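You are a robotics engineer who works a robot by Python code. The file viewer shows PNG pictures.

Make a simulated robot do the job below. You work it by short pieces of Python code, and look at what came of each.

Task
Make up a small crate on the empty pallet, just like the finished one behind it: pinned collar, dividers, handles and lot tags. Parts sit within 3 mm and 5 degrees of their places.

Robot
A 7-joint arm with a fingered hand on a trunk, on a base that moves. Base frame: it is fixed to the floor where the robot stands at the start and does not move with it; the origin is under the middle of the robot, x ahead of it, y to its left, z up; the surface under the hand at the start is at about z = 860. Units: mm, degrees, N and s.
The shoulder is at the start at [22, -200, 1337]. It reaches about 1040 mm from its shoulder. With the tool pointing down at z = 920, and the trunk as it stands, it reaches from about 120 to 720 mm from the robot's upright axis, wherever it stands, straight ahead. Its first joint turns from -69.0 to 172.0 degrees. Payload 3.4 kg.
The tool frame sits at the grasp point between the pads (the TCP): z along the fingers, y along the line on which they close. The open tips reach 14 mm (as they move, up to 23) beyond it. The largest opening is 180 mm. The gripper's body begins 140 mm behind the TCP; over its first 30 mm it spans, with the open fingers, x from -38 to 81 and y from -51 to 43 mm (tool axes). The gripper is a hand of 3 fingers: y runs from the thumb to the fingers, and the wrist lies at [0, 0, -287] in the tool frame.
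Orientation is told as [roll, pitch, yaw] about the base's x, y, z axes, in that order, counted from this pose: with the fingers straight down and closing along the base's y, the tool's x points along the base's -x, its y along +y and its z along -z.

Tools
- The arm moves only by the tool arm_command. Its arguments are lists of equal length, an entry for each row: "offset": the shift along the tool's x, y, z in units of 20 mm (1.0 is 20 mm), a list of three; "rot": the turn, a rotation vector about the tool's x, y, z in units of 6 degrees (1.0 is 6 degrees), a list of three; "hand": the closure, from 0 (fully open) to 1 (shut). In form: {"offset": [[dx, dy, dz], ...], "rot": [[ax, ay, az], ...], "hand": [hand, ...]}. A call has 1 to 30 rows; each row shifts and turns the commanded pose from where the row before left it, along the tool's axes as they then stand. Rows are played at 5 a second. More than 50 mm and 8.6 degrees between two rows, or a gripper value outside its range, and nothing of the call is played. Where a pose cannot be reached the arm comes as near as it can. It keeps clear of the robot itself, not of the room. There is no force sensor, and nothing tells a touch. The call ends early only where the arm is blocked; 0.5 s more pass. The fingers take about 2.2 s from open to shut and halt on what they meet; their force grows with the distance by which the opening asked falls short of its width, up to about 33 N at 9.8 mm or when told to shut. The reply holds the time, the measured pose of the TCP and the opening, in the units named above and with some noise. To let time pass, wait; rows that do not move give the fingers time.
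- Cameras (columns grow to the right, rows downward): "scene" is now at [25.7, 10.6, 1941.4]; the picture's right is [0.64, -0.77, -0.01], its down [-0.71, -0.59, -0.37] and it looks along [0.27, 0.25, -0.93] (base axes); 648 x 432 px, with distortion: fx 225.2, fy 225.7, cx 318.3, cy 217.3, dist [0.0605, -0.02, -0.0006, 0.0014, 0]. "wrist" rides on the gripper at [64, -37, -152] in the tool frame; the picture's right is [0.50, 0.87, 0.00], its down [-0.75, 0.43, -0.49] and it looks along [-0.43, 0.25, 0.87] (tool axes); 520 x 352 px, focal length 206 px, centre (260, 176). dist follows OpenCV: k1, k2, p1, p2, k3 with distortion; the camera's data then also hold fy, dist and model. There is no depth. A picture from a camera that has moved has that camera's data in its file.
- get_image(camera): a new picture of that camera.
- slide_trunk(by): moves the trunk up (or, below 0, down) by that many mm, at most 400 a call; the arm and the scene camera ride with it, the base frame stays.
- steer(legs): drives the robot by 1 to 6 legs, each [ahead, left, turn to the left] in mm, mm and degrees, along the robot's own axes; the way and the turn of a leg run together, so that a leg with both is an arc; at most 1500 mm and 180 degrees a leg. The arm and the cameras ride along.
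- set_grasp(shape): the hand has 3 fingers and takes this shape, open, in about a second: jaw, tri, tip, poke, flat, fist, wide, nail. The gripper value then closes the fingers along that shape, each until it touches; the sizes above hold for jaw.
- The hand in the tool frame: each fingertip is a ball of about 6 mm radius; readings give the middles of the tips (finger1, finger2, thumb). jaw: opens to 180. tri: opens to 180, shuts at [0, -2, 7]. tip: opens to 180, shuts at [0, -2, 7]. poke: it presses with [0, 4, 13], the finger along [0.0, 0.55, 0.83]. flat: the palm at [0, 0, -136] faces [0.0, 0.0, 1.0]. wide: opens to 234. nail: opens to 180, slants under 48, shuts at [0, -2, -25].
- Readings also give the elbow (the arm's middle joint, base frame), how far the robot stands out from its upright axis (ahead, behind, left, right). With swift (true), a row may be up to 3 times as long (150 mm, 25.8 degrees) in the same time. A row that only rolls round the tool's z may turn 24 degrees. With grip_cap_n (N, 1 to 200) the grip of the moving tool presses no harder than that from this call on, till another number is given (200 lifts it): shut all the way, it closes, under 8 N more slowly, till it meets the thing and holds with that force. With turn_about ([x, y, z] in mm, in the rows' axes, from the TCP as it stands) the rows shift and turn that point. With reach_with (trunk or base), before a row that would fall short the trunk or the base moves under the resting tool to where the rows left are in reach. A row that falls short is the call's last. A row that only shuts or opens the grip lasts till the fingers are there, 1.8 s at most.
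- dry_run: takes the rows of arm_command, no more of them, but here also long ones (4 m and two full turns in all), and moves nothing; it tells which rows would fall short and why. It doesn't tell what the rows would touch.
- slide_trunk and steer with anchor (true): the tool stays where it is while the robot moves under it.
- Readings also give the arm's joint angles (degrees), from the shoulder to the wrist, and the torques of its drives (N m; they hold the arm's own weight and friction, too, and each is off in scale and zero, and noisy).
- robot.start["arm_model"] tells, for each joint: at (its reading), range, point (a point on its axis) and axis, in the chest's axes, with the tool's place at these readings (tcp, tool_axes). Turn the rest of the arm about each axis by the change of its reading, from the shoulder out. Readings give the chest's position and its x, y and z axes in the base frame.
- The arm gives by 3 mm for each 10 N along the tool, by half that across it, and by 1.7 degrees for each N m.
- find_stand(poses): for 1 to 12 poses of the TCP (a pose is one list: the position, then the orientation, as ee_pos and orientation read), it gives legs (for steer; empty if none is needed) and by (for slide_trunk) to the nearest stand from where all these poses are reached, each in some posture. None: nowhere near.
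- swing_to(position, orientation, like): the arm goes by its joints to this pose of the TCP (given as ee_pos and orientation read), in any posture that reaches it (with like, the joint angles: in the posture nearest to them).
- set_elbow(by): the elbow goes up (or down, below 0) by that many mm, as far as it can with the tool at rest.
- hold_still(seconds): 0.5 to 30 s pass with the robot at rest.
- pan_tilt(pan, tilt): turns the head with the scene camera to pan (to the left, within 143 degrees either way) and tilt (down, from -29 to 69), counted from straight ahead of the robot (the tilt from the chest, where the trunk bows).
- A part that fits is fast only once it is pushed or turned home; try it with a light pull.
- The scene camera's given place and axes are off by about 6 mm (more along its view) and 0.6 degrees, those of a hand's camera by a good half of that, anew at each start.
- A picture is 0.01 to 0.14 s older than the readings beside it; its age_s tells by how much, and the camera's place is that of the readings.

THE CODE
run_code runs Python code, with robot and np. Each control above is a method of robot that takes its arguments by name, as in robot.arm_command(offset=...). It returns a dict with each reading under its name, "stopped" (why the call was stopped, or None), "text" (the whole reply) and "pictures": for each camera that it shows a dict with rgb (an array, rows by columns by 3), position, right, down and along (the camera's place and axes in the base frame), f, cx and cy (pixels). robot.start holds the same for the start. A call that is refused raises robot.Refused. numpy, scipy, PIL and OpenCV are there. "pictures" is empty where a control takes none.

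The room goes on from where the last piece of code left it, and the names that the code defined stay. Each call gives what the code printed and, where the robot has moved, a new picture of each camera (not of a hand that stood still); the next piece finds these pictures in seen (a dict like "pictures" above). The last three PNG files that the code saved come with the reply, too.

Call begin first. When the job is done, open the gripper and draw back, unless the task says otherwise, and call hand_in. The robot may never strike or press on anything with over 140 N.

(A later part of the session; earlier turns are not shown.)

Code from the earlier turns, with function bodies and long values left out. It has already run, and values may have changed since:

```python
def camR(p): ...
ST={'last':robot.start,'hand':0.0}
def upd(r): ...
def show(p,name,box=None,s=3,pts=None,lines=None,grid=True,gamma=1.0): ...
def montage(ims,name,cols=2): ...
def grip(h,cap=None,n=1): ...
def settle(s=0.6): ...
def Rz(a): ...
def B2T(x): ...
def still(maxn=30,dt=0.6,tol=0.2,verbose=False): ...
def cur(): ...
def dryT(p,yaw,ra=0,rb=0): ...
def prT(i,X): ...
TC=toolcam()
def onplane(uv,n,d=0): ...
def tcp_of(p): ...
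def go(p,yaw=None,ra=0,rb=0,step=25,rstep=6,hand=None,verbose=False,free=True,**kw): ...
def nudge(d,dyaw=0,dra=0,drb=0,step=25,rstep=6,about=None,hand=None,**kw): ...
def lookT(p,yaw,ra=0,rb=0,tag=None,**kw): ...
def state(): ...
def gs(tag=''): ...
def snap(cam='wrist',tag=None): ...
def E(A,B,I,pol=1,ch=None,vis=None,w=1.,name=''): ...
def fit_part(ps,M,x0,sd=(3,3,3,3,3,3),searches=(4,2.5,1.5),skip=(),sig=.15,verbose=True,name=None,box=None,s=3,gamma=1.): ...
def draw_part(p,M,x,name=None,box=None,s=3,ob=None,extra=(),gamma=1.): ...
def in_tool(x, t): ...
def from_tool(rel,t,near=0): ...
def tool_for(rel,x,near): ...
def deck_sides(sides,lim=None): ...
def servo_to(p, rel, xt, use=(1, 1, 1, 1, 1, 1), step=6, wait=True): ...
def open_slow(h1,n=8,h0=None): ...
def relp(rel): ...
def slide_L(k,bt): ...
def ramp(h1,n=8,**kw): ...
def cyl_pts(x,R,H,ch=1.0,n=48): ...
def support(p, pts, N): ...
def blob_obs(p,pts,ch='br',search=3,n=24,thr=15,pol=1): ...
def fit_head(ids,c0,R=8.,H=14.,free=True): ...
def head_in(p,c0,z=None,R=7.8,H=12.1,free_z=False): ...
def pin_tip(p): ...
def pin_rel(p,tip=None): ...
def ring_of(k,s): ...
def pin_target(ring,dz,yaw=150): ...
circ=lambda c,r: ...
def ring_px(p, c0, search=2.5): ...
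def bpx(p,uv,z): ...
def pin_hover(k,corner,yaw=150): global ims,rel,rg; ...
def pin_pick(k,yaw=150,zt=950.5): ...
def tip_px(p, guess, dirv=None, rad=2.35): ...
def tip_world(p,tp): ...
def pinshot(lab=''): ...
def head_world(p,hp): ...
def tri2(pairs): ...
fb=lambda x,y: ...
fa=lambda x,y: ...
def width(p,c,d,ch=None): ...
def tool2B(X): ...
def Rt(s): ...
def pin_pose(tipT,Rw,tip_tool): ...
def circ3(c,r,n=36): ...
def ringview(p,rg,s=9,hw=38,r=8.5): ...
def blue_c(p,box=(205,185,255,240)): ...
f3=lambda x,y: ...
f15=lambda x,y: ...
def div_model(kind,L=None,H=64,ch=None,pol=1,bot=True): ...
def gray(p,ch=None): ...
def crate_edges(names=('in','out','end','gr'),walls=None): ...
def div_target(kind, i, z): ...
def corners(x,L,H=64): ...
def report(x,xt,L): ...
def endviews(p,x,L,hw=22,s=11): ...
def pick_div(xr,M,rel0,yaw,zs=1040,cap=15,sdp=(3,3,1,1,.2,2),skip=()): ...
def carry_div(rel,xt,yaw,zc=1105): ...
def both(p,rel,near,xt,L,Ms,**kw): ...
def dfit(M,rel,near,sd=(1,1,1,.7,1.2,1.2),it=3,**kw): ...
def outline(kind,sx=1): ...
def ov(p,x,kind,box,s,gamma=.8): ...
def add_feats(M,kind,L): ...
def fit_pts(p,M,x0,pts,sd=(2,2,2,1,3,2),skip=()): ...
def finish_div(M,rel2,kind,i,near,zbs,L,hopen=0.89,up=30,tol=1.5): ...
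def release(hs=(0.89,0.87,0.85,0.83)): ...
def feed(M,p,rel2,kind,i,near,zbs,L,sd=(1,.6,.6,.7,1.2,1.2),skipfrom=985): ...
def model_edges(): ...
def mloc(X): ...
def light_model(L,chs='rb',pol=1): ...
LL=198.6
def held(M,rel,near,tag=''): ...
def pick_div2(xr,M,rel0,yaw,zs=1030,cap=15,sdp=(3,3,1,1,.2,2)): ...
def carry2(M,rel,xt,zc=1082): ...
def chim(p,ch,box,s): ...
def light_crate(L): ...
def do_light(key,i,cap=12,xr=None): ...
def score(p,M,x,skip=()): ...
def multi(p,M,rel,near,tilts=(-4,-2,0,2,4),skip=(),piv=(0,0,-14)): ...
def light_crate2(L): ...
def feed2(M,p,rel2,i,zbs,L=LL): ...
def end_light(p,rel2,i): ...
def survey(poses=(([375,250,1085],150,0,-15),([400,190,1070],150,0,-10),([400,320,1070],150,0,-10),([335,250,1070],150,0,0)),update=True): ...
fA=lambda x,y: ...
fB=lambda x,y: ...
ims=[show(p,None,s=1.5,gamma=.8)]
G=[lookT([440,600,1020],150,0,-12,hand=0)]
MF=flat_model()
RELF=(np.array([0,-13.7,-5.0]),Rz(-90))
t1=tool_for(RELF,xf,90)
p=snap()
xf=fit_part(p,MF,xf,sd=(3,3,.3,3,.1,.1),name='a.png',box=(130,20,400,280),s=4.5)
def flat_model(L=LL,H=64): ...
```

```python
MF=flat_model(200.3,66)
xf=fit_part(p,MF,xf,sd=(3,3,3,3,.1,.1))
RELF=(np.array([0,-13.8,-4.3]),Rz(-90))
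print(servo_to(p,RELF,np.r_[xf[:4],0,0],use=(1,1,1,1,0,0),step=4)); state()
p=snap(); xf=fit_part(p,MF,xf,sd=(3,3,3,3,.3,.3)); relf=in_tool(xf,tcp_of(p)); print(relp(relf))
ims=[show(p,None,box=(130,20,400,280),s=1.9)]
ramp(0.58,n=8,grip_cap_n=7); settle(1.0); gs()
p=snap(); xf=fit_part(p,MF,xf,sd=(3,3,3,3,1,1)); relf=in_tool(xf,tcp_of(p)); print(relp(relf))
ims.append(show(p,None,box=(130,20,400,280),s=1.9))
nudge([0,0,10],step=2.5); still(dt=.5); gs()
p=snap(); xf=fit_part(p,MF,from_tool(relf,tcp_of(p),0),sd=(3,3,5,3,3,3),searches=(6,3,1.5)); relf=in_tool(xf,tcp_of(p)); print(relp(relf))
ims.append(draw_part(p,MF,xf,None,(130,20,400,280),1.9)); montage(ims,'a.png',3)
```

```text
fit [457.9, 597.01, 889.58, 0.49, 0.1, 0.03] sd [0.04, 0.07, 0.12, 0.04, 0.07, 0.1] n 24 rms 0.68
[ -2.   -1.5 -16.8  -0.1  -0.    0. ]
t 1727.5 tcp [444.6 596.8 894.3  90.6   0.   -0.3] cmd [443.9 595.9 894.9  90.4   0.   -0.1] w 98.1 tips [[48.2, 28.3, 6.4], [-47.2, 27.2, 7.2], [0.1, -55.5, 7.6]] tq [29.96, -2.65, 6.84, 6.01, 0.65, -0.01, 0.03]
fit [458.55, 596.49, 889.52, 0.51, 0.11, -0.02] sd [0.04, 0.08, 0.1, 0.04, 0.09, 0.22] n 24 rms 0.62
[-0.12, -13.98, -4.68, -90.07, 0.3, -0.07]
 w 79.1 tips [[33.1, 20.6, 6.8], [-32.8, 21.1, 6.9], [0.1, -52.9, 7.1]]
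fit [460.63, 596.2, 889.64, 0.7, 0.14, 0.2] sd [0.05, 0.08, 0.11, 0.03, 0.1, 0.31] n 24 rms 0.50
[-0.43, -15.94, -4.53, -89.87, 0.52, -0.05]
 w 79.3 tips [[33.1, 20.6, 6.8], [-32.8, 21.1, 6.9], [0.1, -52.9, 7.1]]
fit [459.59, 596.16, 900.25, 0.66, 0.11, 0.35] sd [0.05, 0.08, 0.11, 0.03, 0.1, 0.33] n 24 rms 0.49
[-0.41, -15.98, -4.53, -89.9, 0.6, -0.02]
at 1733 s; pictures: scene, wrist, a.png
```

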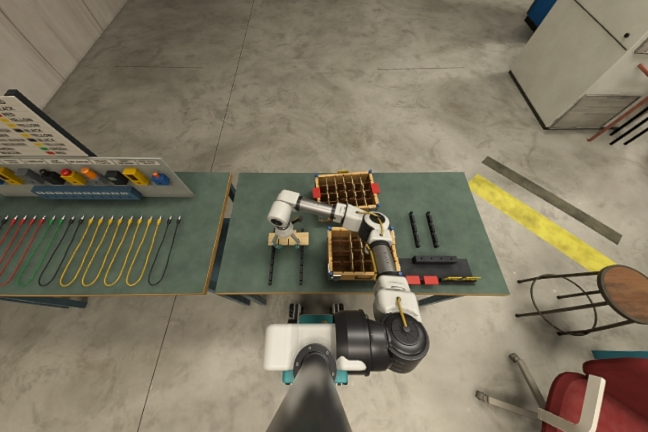

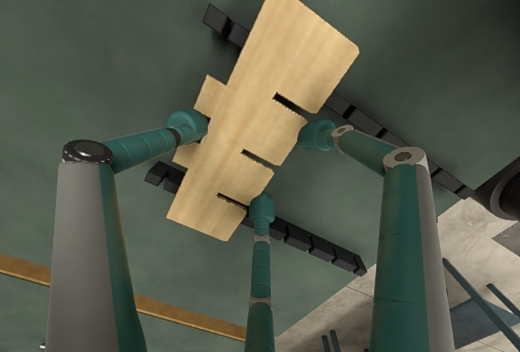

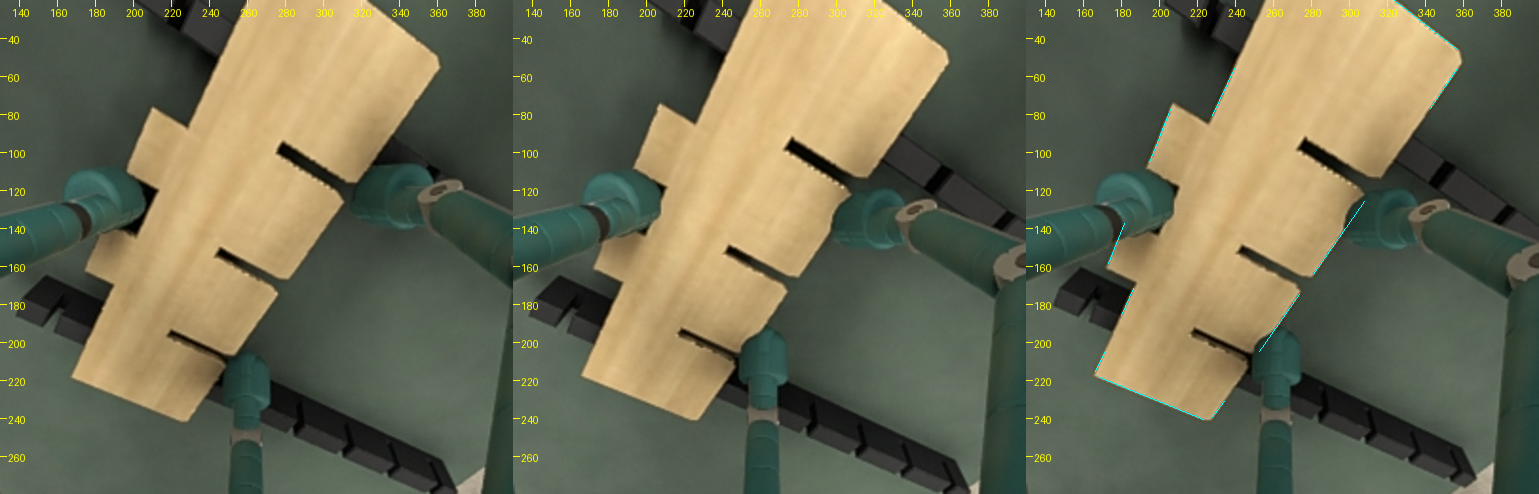

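```python
def heldf(relf,near,tag):
    p=snap(); t=tcp_of(p); x=fit_part(p,MF,from_tool(relf,t,near),sd=(3,3,5,3,3,3),searches=(4,2.5,1.5),verbose=False); r=in_tool(x,t); print(tag,x.round(1),relp(r),ST['last']['grip_width']); return p,x,r
for yw,a in ((60,430),(120,400),(180,370)):
    t1=tool_for(relf,np.array([a,600.5,902,yw,0,0]),90+yw); go(t1[:3],t1[3],0,0,step=8,rstep=4)
    p,xf,relf=heldf(relf,yw,'turn')
    assert abs(relf[0][2]+4.5)<2
t1=tool_for(relf,np.array([259,600.5,902,180,0,0]),270); go(t1[:3],t1[3],0,0,step=10,verbose=True)
p,xf,relf=heldf(relf,180,'front')
draw_part(p,MF,xf,'a.png',(130,0,400,280),4)
```

```text
turn [429.8 601.1 901.4  60.1  -0.3   0.6] [-0.54, -15.96, -4.68, -89.95, 0.64, -0.21] 79.3
turn [400.9 599.4 902.4 119.9  -0.3   0. ] [-0.3, -15.98, -4.45, -89.91, 0.49, -0.02] 79.2
turn [369.9 600.2 902.2 180.   -0.2  -0.3] [-0.36, -16.13, -4.76, -89.98, 0.56, -0.16] 79.2
t 1750.8 [275.1 601.7 907.2 270.   -0.1   0.2] off [-0.1  1.6  0.6  0.  -0.1  0.2] j [77, 3, -100, 105, -106, 84, -75]
front [258.1 602.  902.4 180.1  -0.3  -0.4] [-0.39, -16.08, -4.8, -89.93, 0.63, -0.21] 79.2
at 1751 s; pictures: scene, wrist, a.png
```

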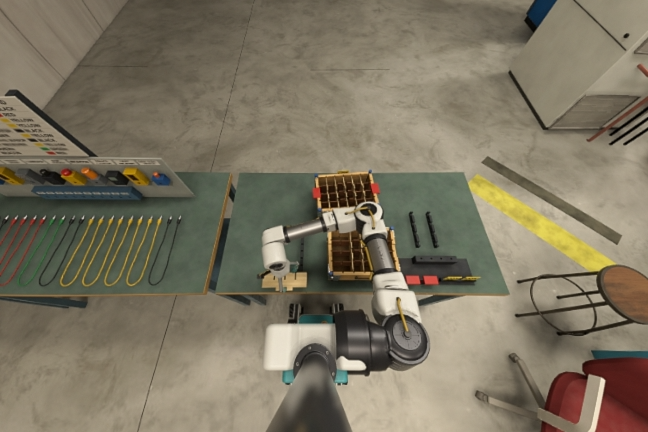

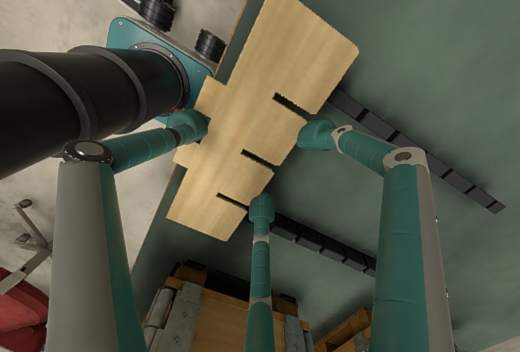

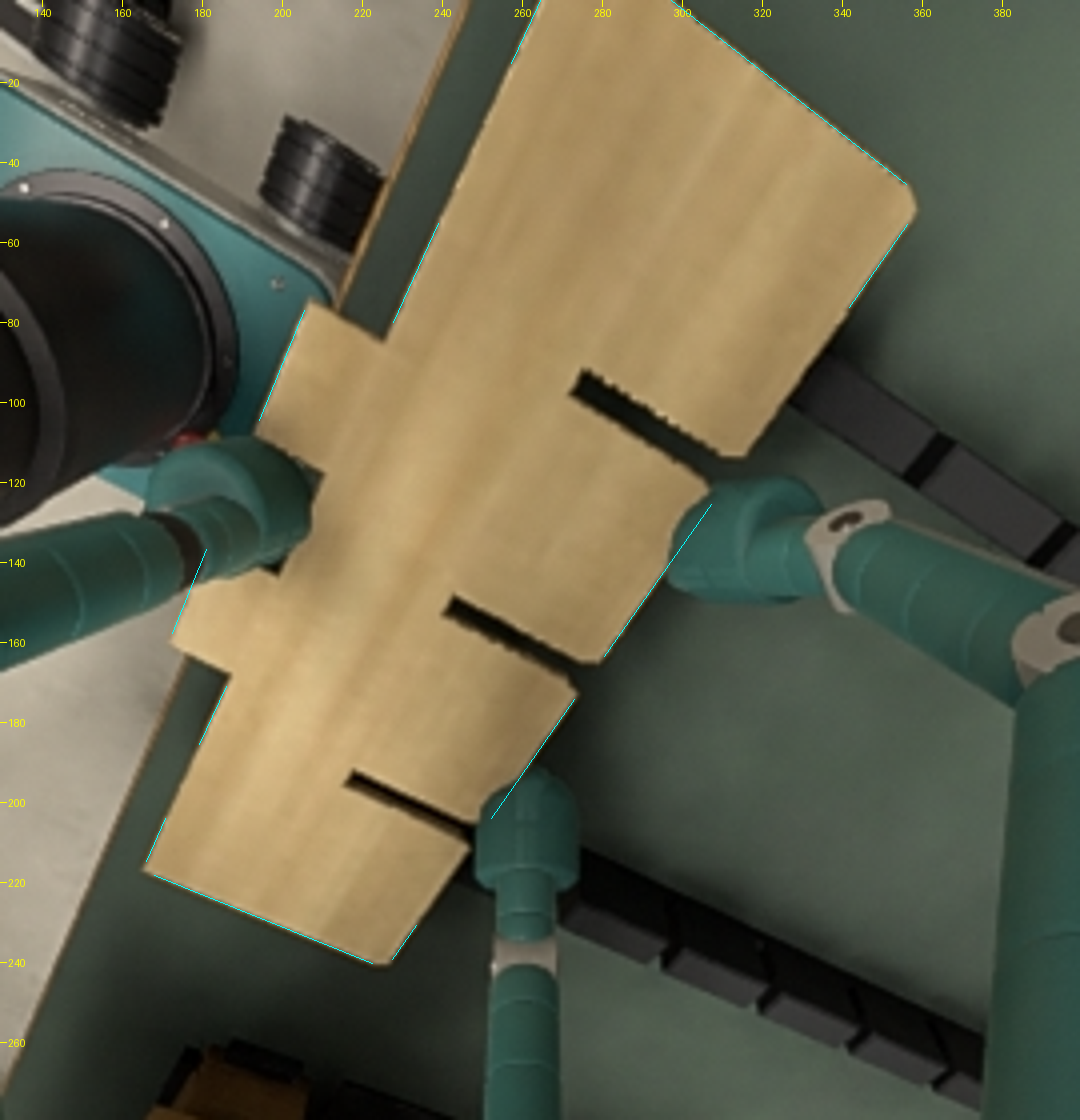

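```python
servo_to(p,relf,np.array([264,600.5,893,180,0,0]),use=(1,1,1,1,0,0),step=4)
p,xf,relf=heldf(relf,180,'low')
servo_to(p,relf,np.array([264,600.5,890,180,0,0]),use=(.7,.7,1,0,0,0),step=2)
p,xf,relf=heldf(relf,180,'down')
open_slow(0.43,n=6); settle(0.8); gs()
p,xf,_=heldf(relf,180,'open')
if ST['last']['fingertips'][0][0]>45:
    nudge([0,0,20],step=4); go([275,600,990],270,0,0,step=15)
p=snap(); xf=fit_part(p,MF,xf,name='a.png',box=(130,0,400,280),s=4)
```

```text
low [265.2 598.7 892.1 180.1  -0.2  -0.4] [-0.37, -16.07, -4.7, -89.93, 0.6, -0.15] 79.2
down [263.9 600.1 889.7 180.1  -0.2  -0.5] [-0.37, -16.08, -4.73, -89.93, 0.65, -0.15] 79.2
 w 100.6 tips [[50.2, 29.1, 6.9], [-49.7, 29.8, 7.5], [1.1, -56.9, 7.0]]
open [263.3 600.  889.  180.   -0.3  -0.3] [-0.32, -16.71, -5.56, -89.94, 0.49, -0.24] 100.6
fit [263.07, 599.64, 890.2, 180.0, -0.22, -0.06] sd [0.07, 0.14, 0.28, 0.05, 0.26, 0.66] n 24 rms 0.42
at 1761 s; pictures: scene, wrist, a.png
```

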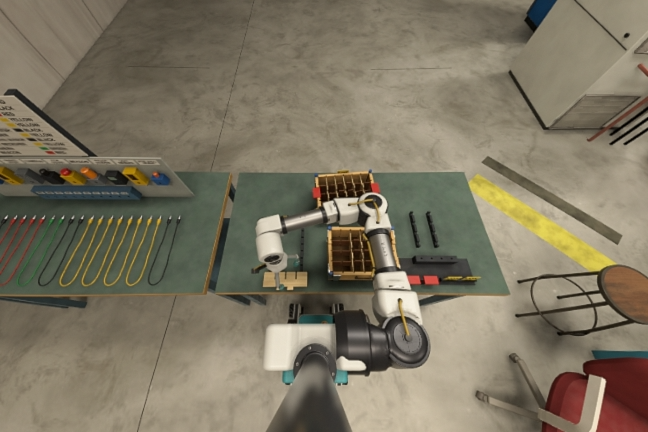

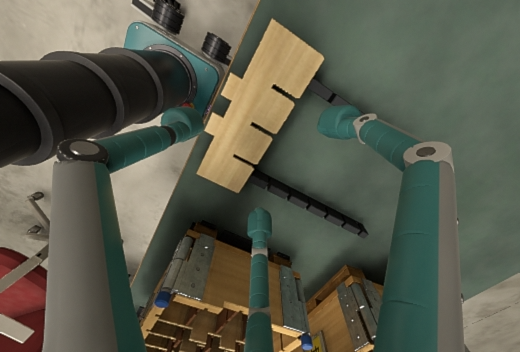

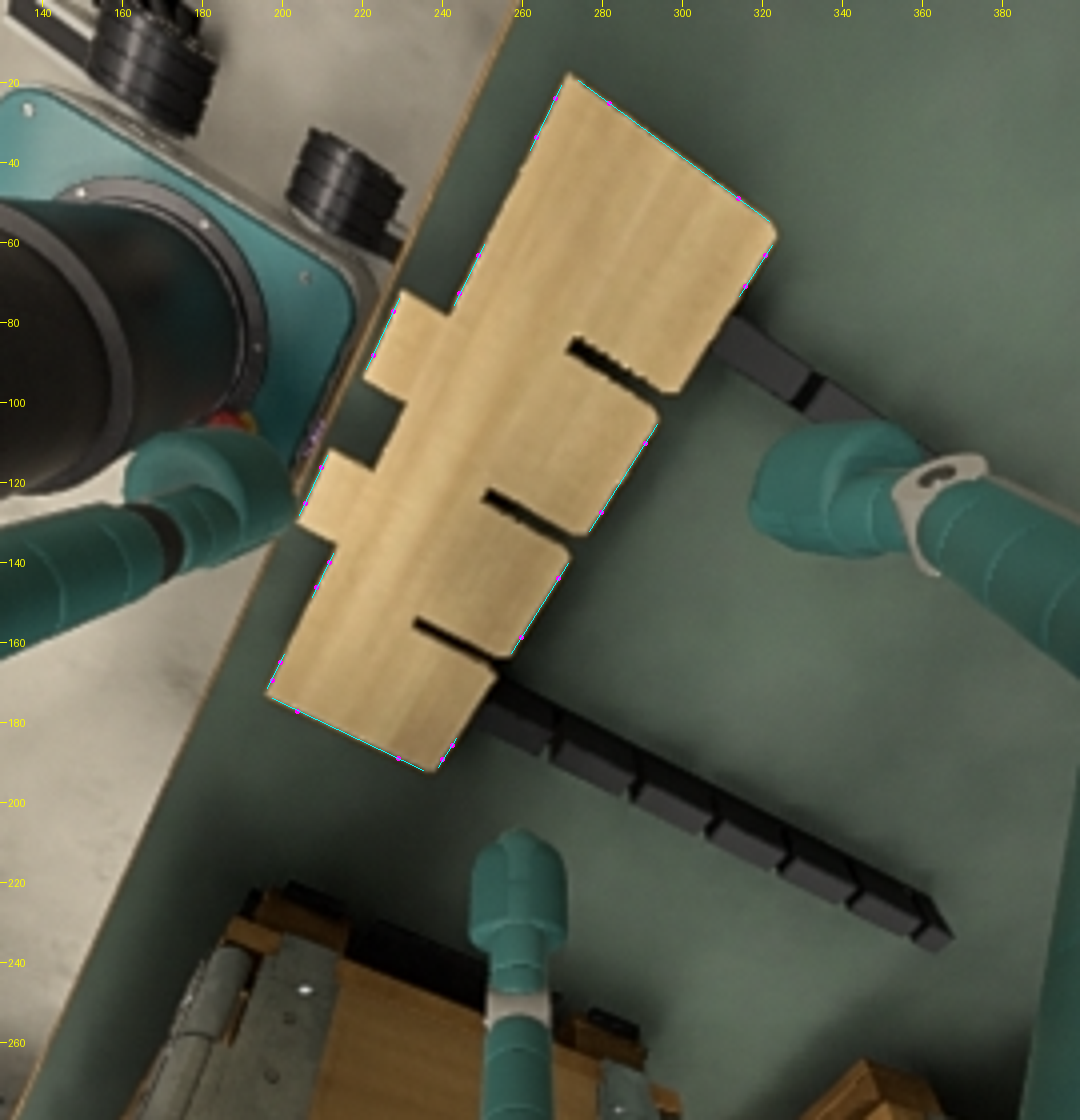

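```python
import inspect
print(state())
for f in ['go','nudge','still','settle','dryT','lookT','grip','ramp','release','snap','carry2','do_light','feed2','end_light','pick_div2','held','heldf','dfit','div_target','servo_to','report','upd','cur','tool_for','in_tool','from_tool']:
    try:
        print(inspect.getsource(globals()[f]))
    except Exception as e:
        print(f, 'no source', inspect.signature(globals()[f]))
```

```text
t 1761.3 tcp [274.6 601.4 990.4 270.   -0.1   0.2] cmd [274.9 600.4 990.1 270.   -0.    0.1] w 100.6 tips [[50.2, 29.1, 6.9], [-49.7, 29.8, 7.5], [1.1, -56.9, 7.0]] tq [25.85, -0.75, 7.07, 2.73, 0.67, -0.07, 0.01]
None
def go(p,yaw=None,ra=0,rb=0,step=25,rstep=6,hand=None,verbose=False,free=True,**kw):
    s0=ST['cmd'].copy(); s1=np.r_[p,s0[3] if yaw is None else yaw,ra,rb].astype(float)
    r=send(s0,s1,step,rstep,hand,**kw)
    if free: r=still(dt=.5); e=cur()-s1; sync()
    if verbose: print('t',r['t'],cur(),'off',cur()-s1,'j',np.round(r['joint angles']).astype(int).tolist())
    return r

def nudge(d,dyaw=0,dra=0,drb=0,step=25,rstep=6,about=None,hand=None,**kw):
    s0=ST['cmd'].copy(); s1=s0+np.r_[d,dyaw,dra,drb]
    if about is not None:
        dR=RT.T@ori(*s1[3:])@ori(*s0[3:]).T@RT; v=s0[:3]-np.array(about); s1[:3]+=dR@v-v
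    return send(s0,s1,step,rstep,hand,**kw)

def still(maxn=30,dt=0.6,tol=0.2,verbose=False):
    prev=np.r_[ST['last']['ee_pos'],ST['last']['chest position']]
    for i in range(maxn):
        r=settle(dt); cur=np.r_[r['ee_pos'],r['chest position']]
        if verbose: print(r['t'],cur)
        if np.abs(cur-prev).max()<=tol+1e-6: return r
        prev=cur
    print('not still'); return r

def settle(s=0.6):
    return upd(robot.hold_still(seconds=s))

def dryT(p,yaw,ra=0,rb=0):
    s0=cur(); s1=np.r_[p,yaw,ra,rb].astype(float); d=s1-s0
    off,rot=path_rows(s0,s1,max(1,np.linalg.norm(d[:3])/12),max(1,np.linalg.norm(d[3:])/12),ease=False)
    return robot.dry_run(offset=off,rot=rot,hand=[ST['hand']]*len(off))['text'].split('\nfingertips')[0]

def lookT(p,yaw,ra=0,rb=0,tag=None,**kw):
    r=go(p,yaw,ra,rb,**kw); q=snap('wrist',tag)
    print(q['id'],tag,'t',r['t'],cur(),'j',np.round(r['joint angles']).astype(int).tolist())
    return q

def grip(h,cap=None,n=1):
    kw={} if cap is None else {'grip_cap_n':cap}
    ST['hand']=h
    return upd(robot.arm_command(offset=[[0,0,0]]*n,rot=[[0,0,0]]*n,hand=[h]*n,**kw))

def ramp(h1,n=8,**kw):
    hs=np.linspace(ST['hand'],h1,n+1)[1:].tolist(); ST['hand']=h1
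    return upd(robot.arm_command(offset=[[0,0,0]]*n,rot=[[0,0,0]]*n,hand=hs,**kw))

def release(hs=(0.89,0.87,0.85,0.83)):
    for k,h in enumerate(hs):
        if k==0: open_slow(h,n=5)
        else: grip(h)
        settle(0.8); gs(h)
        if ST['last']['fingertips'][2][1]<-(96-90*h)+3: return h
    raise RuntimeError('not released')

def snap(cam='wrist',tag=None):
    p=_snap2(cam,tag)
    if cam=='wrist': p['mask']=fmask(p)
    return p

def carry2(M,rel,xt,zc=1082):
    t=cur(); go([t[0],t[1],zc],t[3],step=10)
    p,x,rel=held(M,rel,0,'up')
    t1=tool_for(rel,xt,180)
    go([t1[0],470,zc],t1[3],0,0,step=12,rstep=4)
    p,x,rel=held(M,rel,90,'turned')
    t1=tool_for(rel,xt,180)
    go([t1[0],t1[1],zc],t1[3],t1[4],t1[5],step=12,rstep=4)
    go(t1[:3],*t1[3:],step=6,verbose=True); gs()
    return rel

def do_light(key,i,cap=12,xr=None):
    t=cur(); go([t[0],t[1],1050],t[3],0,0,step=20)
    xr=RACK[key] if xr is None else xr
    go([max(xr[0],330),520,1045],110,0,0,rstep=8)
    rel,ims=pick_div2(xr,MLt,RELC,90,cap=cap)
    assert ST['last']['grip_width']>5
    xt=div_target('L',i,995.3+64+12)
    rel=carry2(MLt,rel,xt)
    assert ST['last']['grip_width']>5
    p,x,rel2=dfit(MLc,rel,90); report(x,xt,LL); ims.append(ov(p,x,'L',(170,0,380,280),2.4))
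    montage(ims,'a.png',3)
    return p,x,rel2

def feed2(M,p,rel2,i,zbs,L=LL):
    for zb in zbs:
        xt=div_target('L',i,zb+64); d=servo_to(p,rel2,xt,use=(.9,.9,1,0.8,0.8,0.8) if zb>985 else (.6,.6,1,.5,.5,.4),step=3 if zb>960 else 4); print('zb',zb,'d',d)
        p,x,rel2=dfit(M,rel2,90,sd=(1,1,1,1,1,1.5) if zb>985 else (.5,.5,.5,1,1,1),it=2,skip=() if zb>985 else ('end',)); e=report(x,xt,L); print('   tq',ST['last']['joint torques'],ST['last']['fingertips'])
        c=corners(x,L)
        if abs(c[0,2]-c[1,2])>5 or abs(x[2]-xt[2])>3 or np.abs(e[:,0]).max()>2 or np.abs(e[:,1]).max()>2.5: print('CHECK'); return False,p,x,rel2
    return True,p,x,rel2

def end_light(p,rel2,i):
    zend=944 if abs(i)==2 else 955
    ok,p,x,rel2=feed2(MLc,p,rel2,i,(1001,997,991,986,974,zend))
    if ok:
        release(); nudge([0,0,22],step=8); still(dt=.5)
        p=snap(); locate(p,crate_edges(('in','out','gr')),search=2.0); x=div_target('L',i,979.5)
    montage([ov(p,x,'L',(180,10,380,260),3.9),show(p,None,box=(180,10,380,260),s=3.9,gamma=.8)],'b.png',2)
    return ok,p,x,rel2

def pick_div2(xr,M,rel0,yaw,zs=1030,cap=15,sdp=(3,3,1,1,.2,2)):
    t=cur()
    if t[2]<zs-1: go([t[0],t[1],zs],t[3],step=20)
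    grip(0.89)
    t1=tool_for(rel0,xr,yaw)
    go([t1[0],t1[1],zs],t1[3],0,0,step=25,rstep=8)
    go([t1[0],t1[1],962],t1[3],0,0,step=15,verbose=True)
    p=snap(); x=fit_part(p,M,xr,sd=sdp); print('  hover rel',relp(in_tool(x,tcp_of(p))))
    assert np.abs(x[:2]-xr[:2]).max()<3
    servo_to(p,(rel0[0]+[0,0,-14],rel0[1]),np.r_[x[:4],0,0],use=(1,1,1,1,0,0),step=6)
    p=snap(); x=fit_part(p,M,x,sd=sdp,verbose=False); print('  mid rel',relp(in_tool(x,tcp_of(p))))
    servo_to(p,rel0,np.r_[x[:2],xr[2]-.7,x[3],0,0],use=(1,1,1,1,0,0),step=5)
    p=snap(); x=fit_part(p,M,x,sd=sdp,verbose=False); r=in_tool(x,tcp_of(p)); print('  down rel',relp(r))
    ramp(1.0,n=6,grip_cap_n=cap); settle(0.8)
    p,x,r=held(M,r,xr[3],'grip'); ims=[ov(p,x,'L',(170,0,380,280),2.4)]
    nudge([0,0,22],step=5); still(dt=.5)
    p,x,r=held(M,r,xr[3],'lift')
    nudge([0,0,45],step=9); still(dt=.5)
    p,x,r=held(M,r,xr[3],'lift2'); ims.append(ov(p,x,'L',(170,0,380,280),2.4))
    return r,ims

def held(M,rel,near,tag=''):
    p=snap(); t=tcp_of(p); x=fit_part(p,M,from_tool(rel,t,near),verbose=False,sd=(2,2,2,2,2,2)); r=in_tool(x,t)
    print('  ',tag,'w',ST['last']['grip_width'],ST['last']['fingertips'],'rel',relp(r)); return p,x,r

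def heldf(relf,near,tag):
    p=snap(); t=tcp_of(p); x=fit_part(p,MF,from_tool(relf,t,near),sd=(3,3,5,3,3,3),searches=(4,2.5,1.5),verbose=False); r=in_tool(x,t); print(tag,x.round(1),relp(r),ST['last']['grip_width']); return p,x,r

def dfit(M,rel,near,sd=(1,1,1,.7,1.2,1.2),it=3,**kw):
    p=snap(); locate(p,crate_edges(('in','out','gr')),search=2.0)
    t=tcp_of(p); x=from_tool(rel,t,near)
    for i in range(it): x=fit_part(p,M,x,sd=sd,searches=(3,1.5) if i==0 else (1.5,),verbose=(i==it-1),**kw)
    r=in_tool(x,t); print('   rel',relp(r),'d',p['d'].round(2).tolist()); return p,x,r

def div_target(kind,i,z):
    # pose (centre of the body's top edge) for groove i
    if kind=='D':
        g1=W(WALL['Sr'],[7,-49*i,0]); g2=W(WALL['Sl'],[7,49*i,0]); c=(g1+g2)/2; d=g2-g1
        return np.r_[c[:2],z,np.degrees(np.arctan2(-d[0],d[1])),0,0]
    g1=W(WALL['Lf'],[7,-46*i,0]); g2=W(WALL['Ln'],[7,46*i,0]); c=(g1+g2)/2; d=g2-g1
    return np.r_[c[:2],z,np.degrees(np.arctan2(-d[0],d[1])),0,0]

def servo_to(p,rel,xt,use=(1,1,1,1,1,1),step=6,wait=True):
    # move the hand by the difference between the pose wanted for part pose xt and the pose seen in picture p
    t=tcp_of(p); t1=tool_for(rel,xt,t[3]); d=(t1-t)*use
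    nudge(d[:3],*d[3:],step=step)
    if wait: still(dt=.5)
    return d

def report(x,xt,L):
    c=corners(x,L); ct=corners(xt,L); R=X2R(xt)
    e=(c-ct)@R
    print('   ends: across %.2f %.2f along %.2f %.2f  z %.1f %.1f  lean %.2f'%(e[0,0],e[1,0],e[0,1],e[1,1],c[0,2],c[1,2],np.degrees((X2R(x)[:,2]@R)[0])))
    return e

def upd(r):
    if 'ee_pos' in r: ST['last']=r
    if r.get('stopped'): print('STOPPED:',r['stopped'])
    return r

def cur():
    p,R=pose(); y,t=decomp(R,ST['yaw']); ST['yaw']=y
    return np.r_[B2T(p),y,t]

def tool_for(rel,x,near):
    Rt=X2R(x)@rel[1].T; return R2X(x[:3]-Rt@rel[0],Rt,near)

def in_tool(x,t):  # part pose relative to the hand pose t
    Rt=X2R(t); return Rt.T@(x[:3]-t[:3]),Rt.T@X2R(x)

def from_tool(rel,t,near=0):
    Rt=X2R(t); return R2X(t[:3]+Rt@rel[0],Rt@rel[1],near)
at 1761 s; pictures: none, as the robot has not moved
```

```python
p=snap(); s=snap('scene')
print(ST['last'].keys())
print(ST['last']['text'])
```

```text
dict_keys(['stopped', 'text', 't', 'ee_pos', 'orientation', 'grip_width', 'shape', 'fingertips', 'joint angles', 'joint torques', 'elbow', 'trunk travel left (down, up)', 'robot x, y, heading', 'stands out', 'chest position', 'chest axes', 'head pan, tilt', 'pictures'])
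t: 1761.3
ee_pos: [208.0, 627.5, 990.4]
orientation: [-0.2, -0.1, -83.8]
grip_width: 100.6
shape: jaw
fingertips: [[50.2, 29.1, 6.9], [-49.7, 29.8, 7.5], [1.1, -56.9, 7.0]]
joint angles: [83.3, 2.7, -92.5, 108.6, -97.5, 89.7, -73.9]
joint torques: [25.85, -0.75, 7.07, 2.73, 0.67, -0.07, 0.01]
elbow: [371.1, 317.0, 1284.8]
trunk travel left (down, up): [-442.0, 100.0]
robot x, y, heading: [-52.0, 453.6, 6.2]
stands out: [477.0, 280.0, 254.0, 272.0]
chest position: [-43.6, 453.8, 1334.3]
chest axes: [[0.9941, 0.1079, -0.0088], [-0.1079, 0.9942, 0.0014], [0.0089, -0.0005, 1.0]]
head pan, tilt: [-0.1, 62.0]
at 1761 s; pictures: none, as the robot has not moved
```

```python
x=fit_part(p,MF,xf,sd=(3,3,1,3,1,1)); print(x)
draw_part(p,MF,x,'a.png',None,2.5)
show(s,'b.png',None,2.2)
print(MF)
```

```text
fit [263.07, 599.65, 890.22, 180.0, -0.22, -0.03] sd [0.07, 0.13, 0.26, 0.05, 0.24, 0.56] n 24 rms 0.41
[263.1 599.6 890.2 180.   -0.2  -0. ]
[{'P': array([[ 33. , -97.2,   0. ],
       [ 33. , -82. ,   0. ],
       [  0. , -97.2,   0. ]]), 'pol': 1, 'ch': 'r', 'vis': None, 'w': 1, 'name': 'top'}, {'P': array([[ 33., -58.,   0.],
       [ 33., -41.,   0.],
       [  0., -58.,   0.]]), 'pol': 1, 'ch': 'r', 'vis': None, 'w': 1, 'name': 'top'}, {'P': array([[33., 41.,  0.],
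       [33., 58.,  0.],
       [ 0., 41.,  0.]]), 'pol': 1, 'ch': 'r', 'vis': None, 'w': 1, 'name': 'top'}, {'P': array([[33. , 82. ,  0. ],
       [33. , 97.2,  0. ],
       [ 0. , 82. ,  0. ]]), 'pol': 1, 'ch': 'r', 'vis': None, 'w': 1, 'name': 'top'}, {'P': array([[ 47., -35.,   0.],
       [ 47., -14.,   0.],
       [  0., -35.,   0.]]), 'pol': 1, 'ch': 'r', 'vis': None, 'w': 1, 'name': 'ear'}, {'P': array([[47., 14.,  0.],
       [47., 35.,  0.],
       [ 0., 14.,  0.]]), 'pol': 1, 'ch': 'r', 'vis': None, 'w': 1, 'name': 'ear'}, {'P': array([[-33. , -96.2,   0. ],
       [-33. , -82. ,   0. ],
       [  0. , -96.2,   0. ]]), 'pol': 1, 'ch': 'r', 'vis': None, 'w': 1, 'name': 'bot'}, {'P': array([[-33., -43.,   0.],
       [-33.,  -6.,   0.],
       [  0., -43.,   0.]]), 'pol': 1, 'ch': 'r', 'vis': None, 'w': 1, 'name': 'bot'}, {'P': array([[-33.,   6.,   0.],
       [-33.,  43.,   0.],
       [  0.,   6.,   0.]]), 'pol': 1, 'ch': 'r', 'vis': None, 'w': 1, 'name': 'bot'}, {'P': array([[-33. ,  82. ,   0. ],
       [-33. ,  96.2,   0. ],
       [  0. ,  82. ,   0. ]]), 'pol': 1, 'ch': 'r', 'vis': None, 'w': 1, 'name': 'bot'}, {'P': array([[-29. , 100.2,   0. ],
       [ 30. , 100.2,   0. ],
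       [  0. ,   0. ,   0. ]]), 'pol': 1, 'ch': 'r', 'vis': None, 'w': 1, 'name': 'end'}, {'P': array([[ -29. , -100.2,    0. ],
       [  30. , -100.2,    0. ],
       [   0. ,    0. ,    0. ]]), 'pol': 1, 'ch': 'r', 'vis': None, 'w': 1, 'name': 'end'}]
at 1761 s; pictures: a.png, b.png
```

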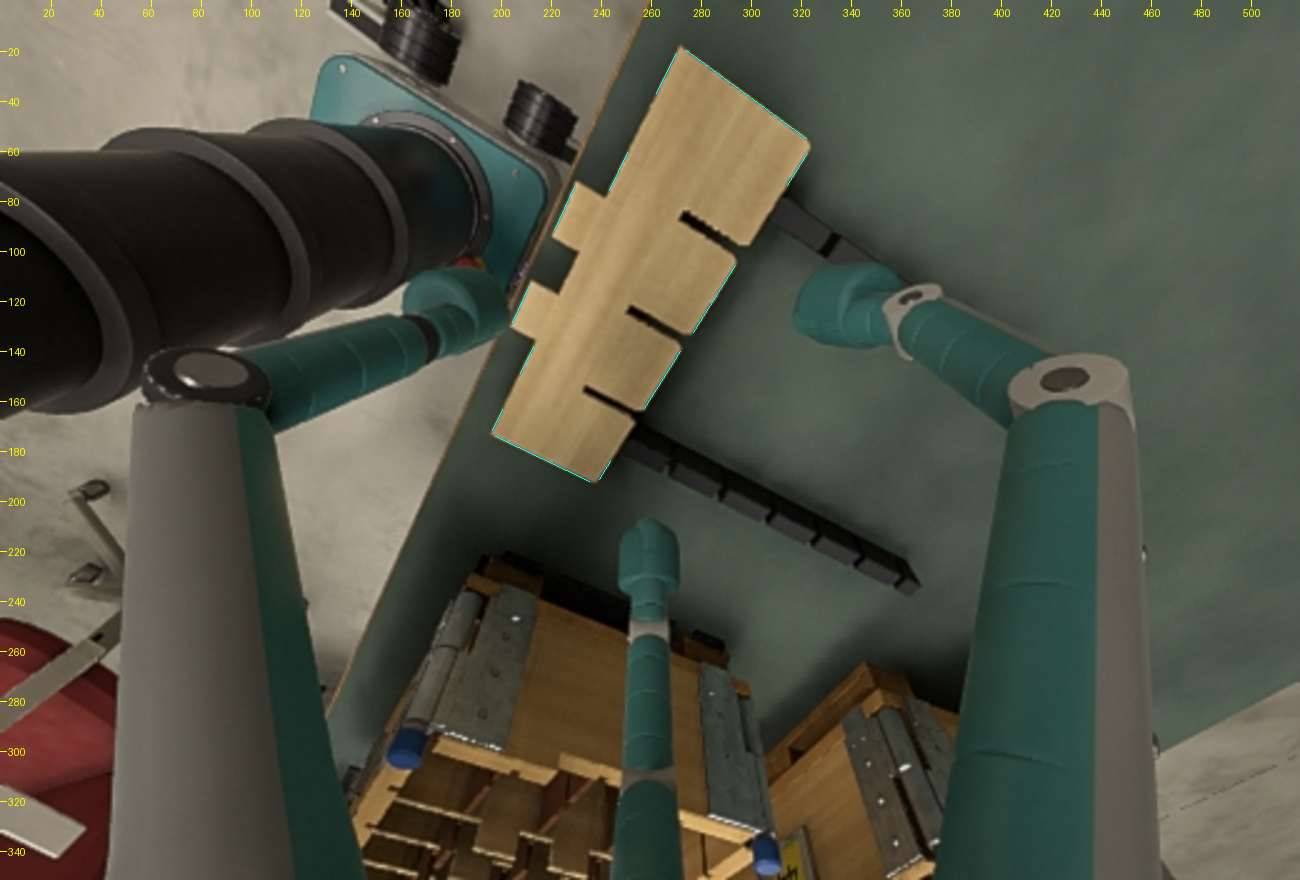

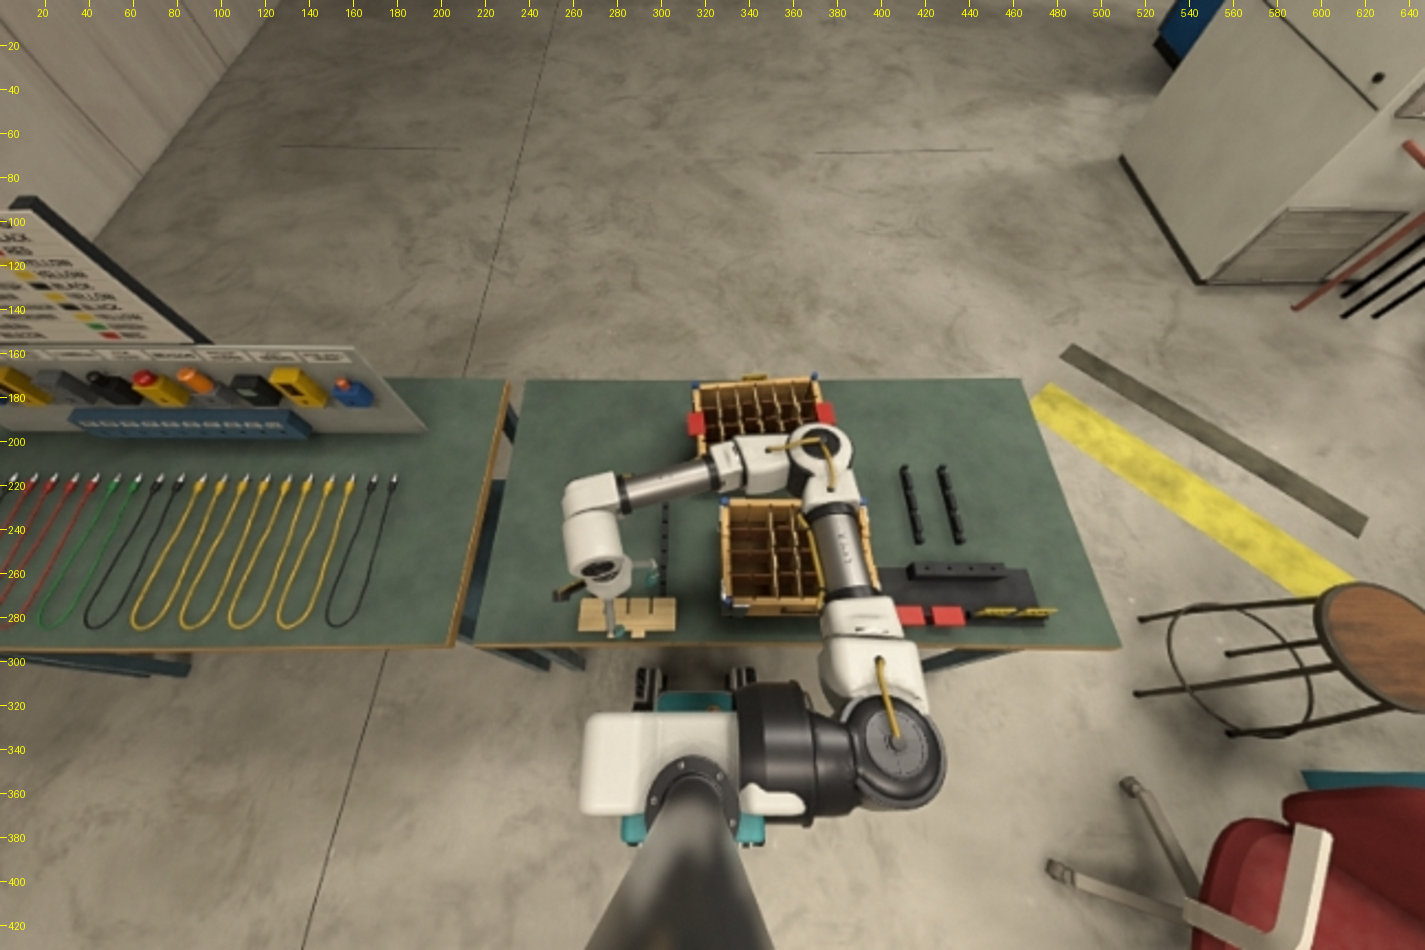

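```python
xf=x.copy(); xf[2]=889.8; xf[4:]=0
go([275,600,1070],270,0,0,step=20)
grip(0.89)
go([340,540,1080],90,0,0,step=20,rstep=8,verbose=True)
upd(robot.pan_tilt(pan=140,tilt=55)); s1=snap('scene')
upd(robot.pan_tilt(pan=-140,tilt=55)); s2=snap('scene')
upd(robot.pan_tilt(pan=0,tilt=62))
montage([show(s1,None,None,1.3),show(s2,None,None,1.3)],'a.png',2)
```

```text
t 1772.2 [ 338.7  538.9 1079.1   90.1   -0.     0.1] off [-1.3 -1.1 -0.9  0.1 -0.   0.1] j [88, 14, -84, 110, -90, 96, 95]
at 1782 s; pictures: scene, wrist, a.png
```

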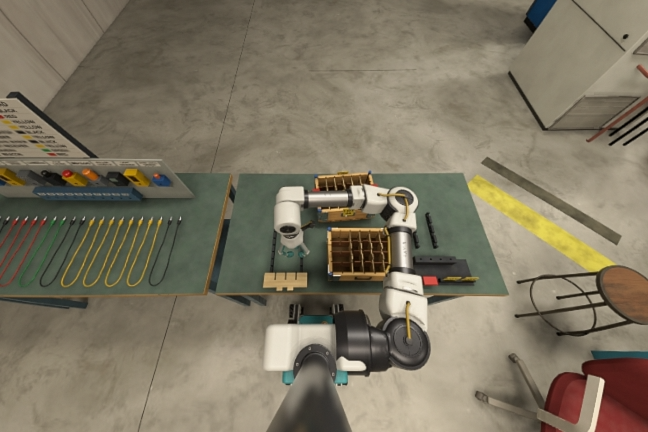

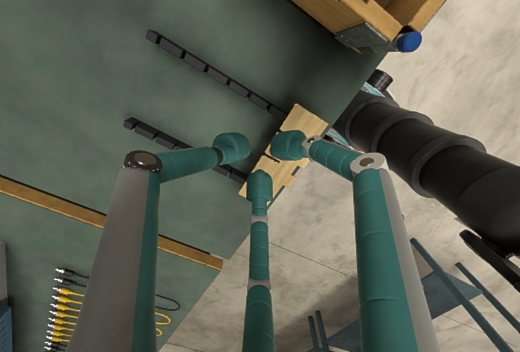

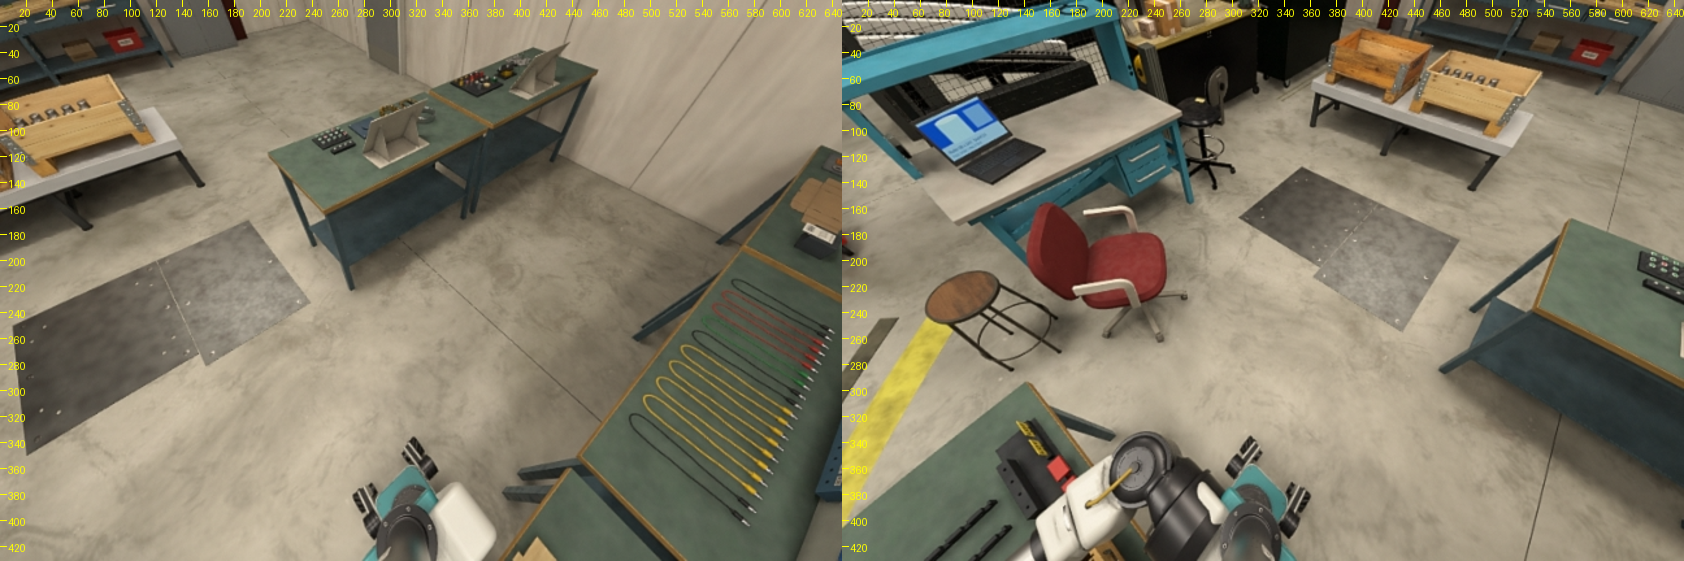

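```python
r=upd(robot.steer(legs=[[-330,0,0]])); still(); ST['cmd']=cur(); print(cur(),ST['last']['robot x, y, heading'],ST['last']['joint angles'])
for pose_ in [([180,600,960],90,0,-75),([237,600,886],90,0,-75),([237,600,886],90,0,-85)]:
    print(pose_,dryT(*pose_))
```

```text
[  12.1  540.3 1078.1   90.4    0.    -0.2] [-372.7, 418.9, 6.3] [88.1, 14.3, -83.9, 109.7, -90.3, 96.1, 95.3]
([180, 600, 960], 90, 0, -75) every row is in reach
([237, 600, 886], 90, 0, -75) every row is in reach
([237, 600, 886], 90, 0, -85) would fall short: row 12 (row 12: joint 2, 5 at its end (1 is at the shoulder); short by 9.0 mm and 3.0 degrees; another posture of the arm reaches the last pose; with reach_with the robot looks for a place from which the rows are in reach)
at 1785 s; pictures: scene, wrist
```

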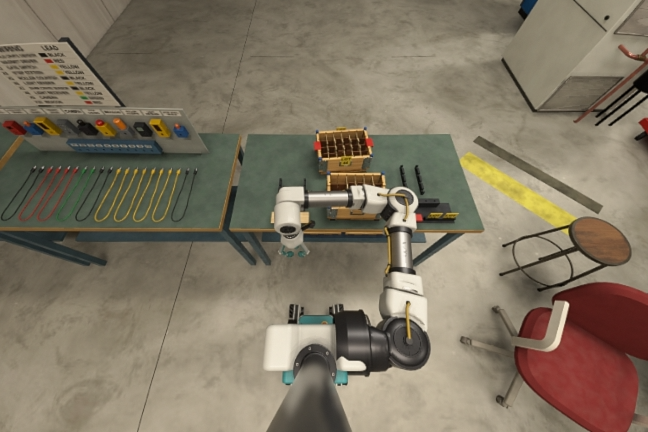

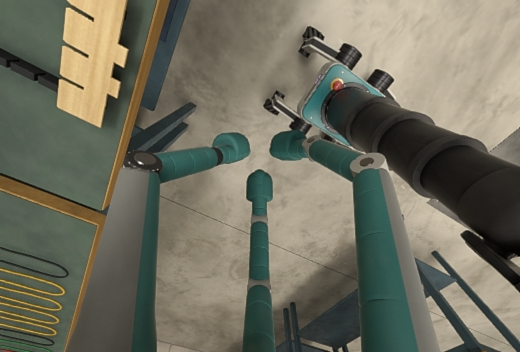

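```python
print([j['range'] for j in robot.start['arm_model']['joints']] if 'joints' in robot.start['arm_model'] else robot.start['arm_model'])
go([150,600,1020],90,0,-35,step=20,rstep=6,verbose=True)
go([170,600,950],90,0,-73,step=15,rstep=5,verbose=True)
p=snap(); print(ST['last']['elbow'],B2T(np.array(ST['last']['elbow'])))
x=fit_part(p,MF,xf,sd=(3,3,3,1,1,1))
draw_part(p,MF,x,'a.png',None,2.5)
```

```text
{'at': [112.39, 57.06, -96.84, 96.86, -77.39, 100.6, 130.18], 'range': [[-66.0, 170.0], [-23.0, 147.0], [-147.0, 147.0], [2.0, 144.0], [-164.0, 164.0], [-115.0, 115.0], [-172.0, 172.0]], 'point': [[15.7, -106.8, 2.3], [15.7, -181.8, 3.4], [73.7, -278.3, 28.9], [235.1, -486.1, 94.9], [339.4, -438.1, 122.5], [477.6, -233.1, 162.7], [478.3, -234.6, 107.7]], 'axis': [[-0.0001, -0.9999, 0.0145], [0.3839, -0.0134, -0.9233], [0.502, -0.8362, 0.2209], [-0.2889, 0.0786, 0.9541], [0.7494, 0.6388, 0.1743], [-0.6445, 0.7641, -0.0293], [0.0115, -0.0286, -0.9995]], 'slides': [False, False, False, False, False, False, False], 'tcp': [480.9, -241.3, -124.4], 'tool_axes': [[-0.9999, 0.0006, -0.0115], [0.0009, 0.9996, -0.0286], [0.0115, -0.0286, -0.9995]]}
t 1788.9 [ 149.1  600.5 1021.6   89.9    0.   -35. ] off [-0.9  0.5  1.6 -0.1  0.  -0. ] j [90, 3, -97, 106, -126, 92, 105]
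t 1792.6 [168.8 601.1 950.3  89.7  -0.  -72.9] off [-1.2  1.1  0.3 -0.3 -0.   0.1] j [83, -15, -127, 103, -162, 108, 133]
[13.4, 390.5, 1276.2] [  55.5  386.8 1276.2]
fit [262.88, 600.12, 889.73, 180.17, 0.08, -0.69] sd [0.63, 0.18, 0.38, 0.29, 0.19, 0.21] n 19 rms 1.21
at 1793 s; pictures: scene, wrist, a.png
```

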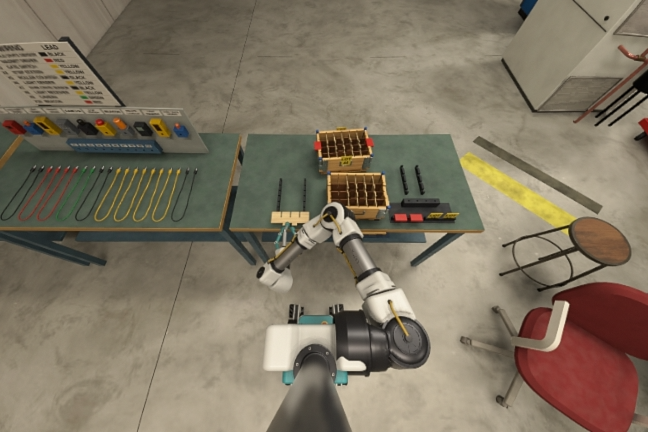

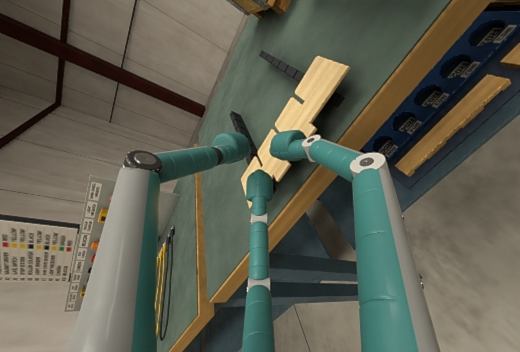

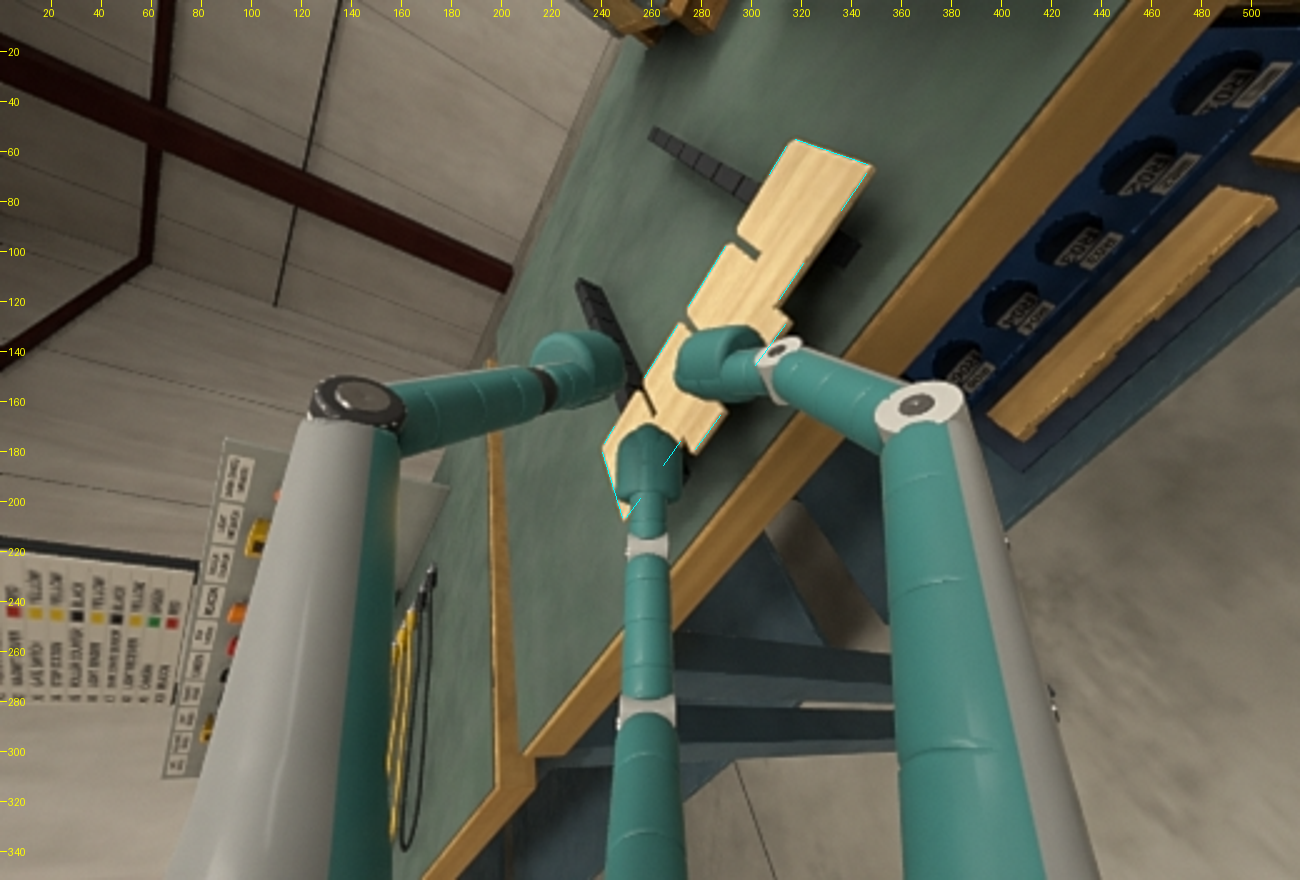

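```python
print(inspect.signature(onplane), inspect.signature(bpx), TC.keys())
def ray_tool(uv):
    d=camR(TC)@np.array([(uv[0]-TC['cx'])/TC['f'],(uv[1]-TC['cy'])/TC['f'],1.]); return TC['position'],d
print(camR(TC),TC['position'])
u=np.array([.866,.5,0]); n=np.array([.5,-.866,0])
for uv,off in [((311,139),7),((367,162),9),((280,146),0),((325,148),0),((350,162),0)]:
    o,d=ray_tool(uv); t=(off-o@n)/(d@n); X=o+t*d; print(uv,'r %.1f z %.1f'%(X@u,X[2]),X.round(1))
for uv in [(350,128),(250,268),(440,12)]:
    try: print(uv,bpx(p,uv,860.5))
    except Exception as e: print(e)
print(ST['last']['fingertips'])
for pose_ in [([237,600,886],90,0,-75),([237,600,886],90,0,-78)]:
    print(pose_,dryT(*pose_))
show(p,'a.png',(220,90,420,290),5,lines=[prT(p,[[a,400,860.5],[a,800,860.5]]) for a in (205,210,215)])
```

```text
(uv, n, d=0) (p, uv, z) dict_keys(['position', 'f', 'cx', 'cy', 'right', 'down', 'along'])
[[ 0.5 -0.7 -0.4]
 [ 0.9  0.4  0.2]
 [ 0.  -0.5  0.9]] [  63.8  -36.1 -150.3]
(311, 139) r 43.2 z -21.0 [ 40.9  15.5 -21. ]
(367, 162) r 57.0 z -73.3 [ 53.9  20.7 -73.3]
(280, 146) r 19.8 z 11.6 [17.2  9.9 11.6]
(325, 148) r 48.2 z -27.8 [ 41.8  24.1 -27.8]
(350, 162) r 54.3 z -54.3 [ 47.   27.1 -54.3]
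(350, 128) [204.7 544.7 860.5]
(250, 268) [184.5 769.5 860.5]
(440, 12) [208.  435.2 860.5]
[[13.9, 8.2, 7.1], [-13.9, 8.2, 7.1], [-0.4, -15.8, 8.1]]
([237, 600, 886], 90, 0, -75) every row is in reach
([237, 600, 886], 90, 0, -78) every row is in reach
at 1793 s; pictures: scene, wrist, a.png
```

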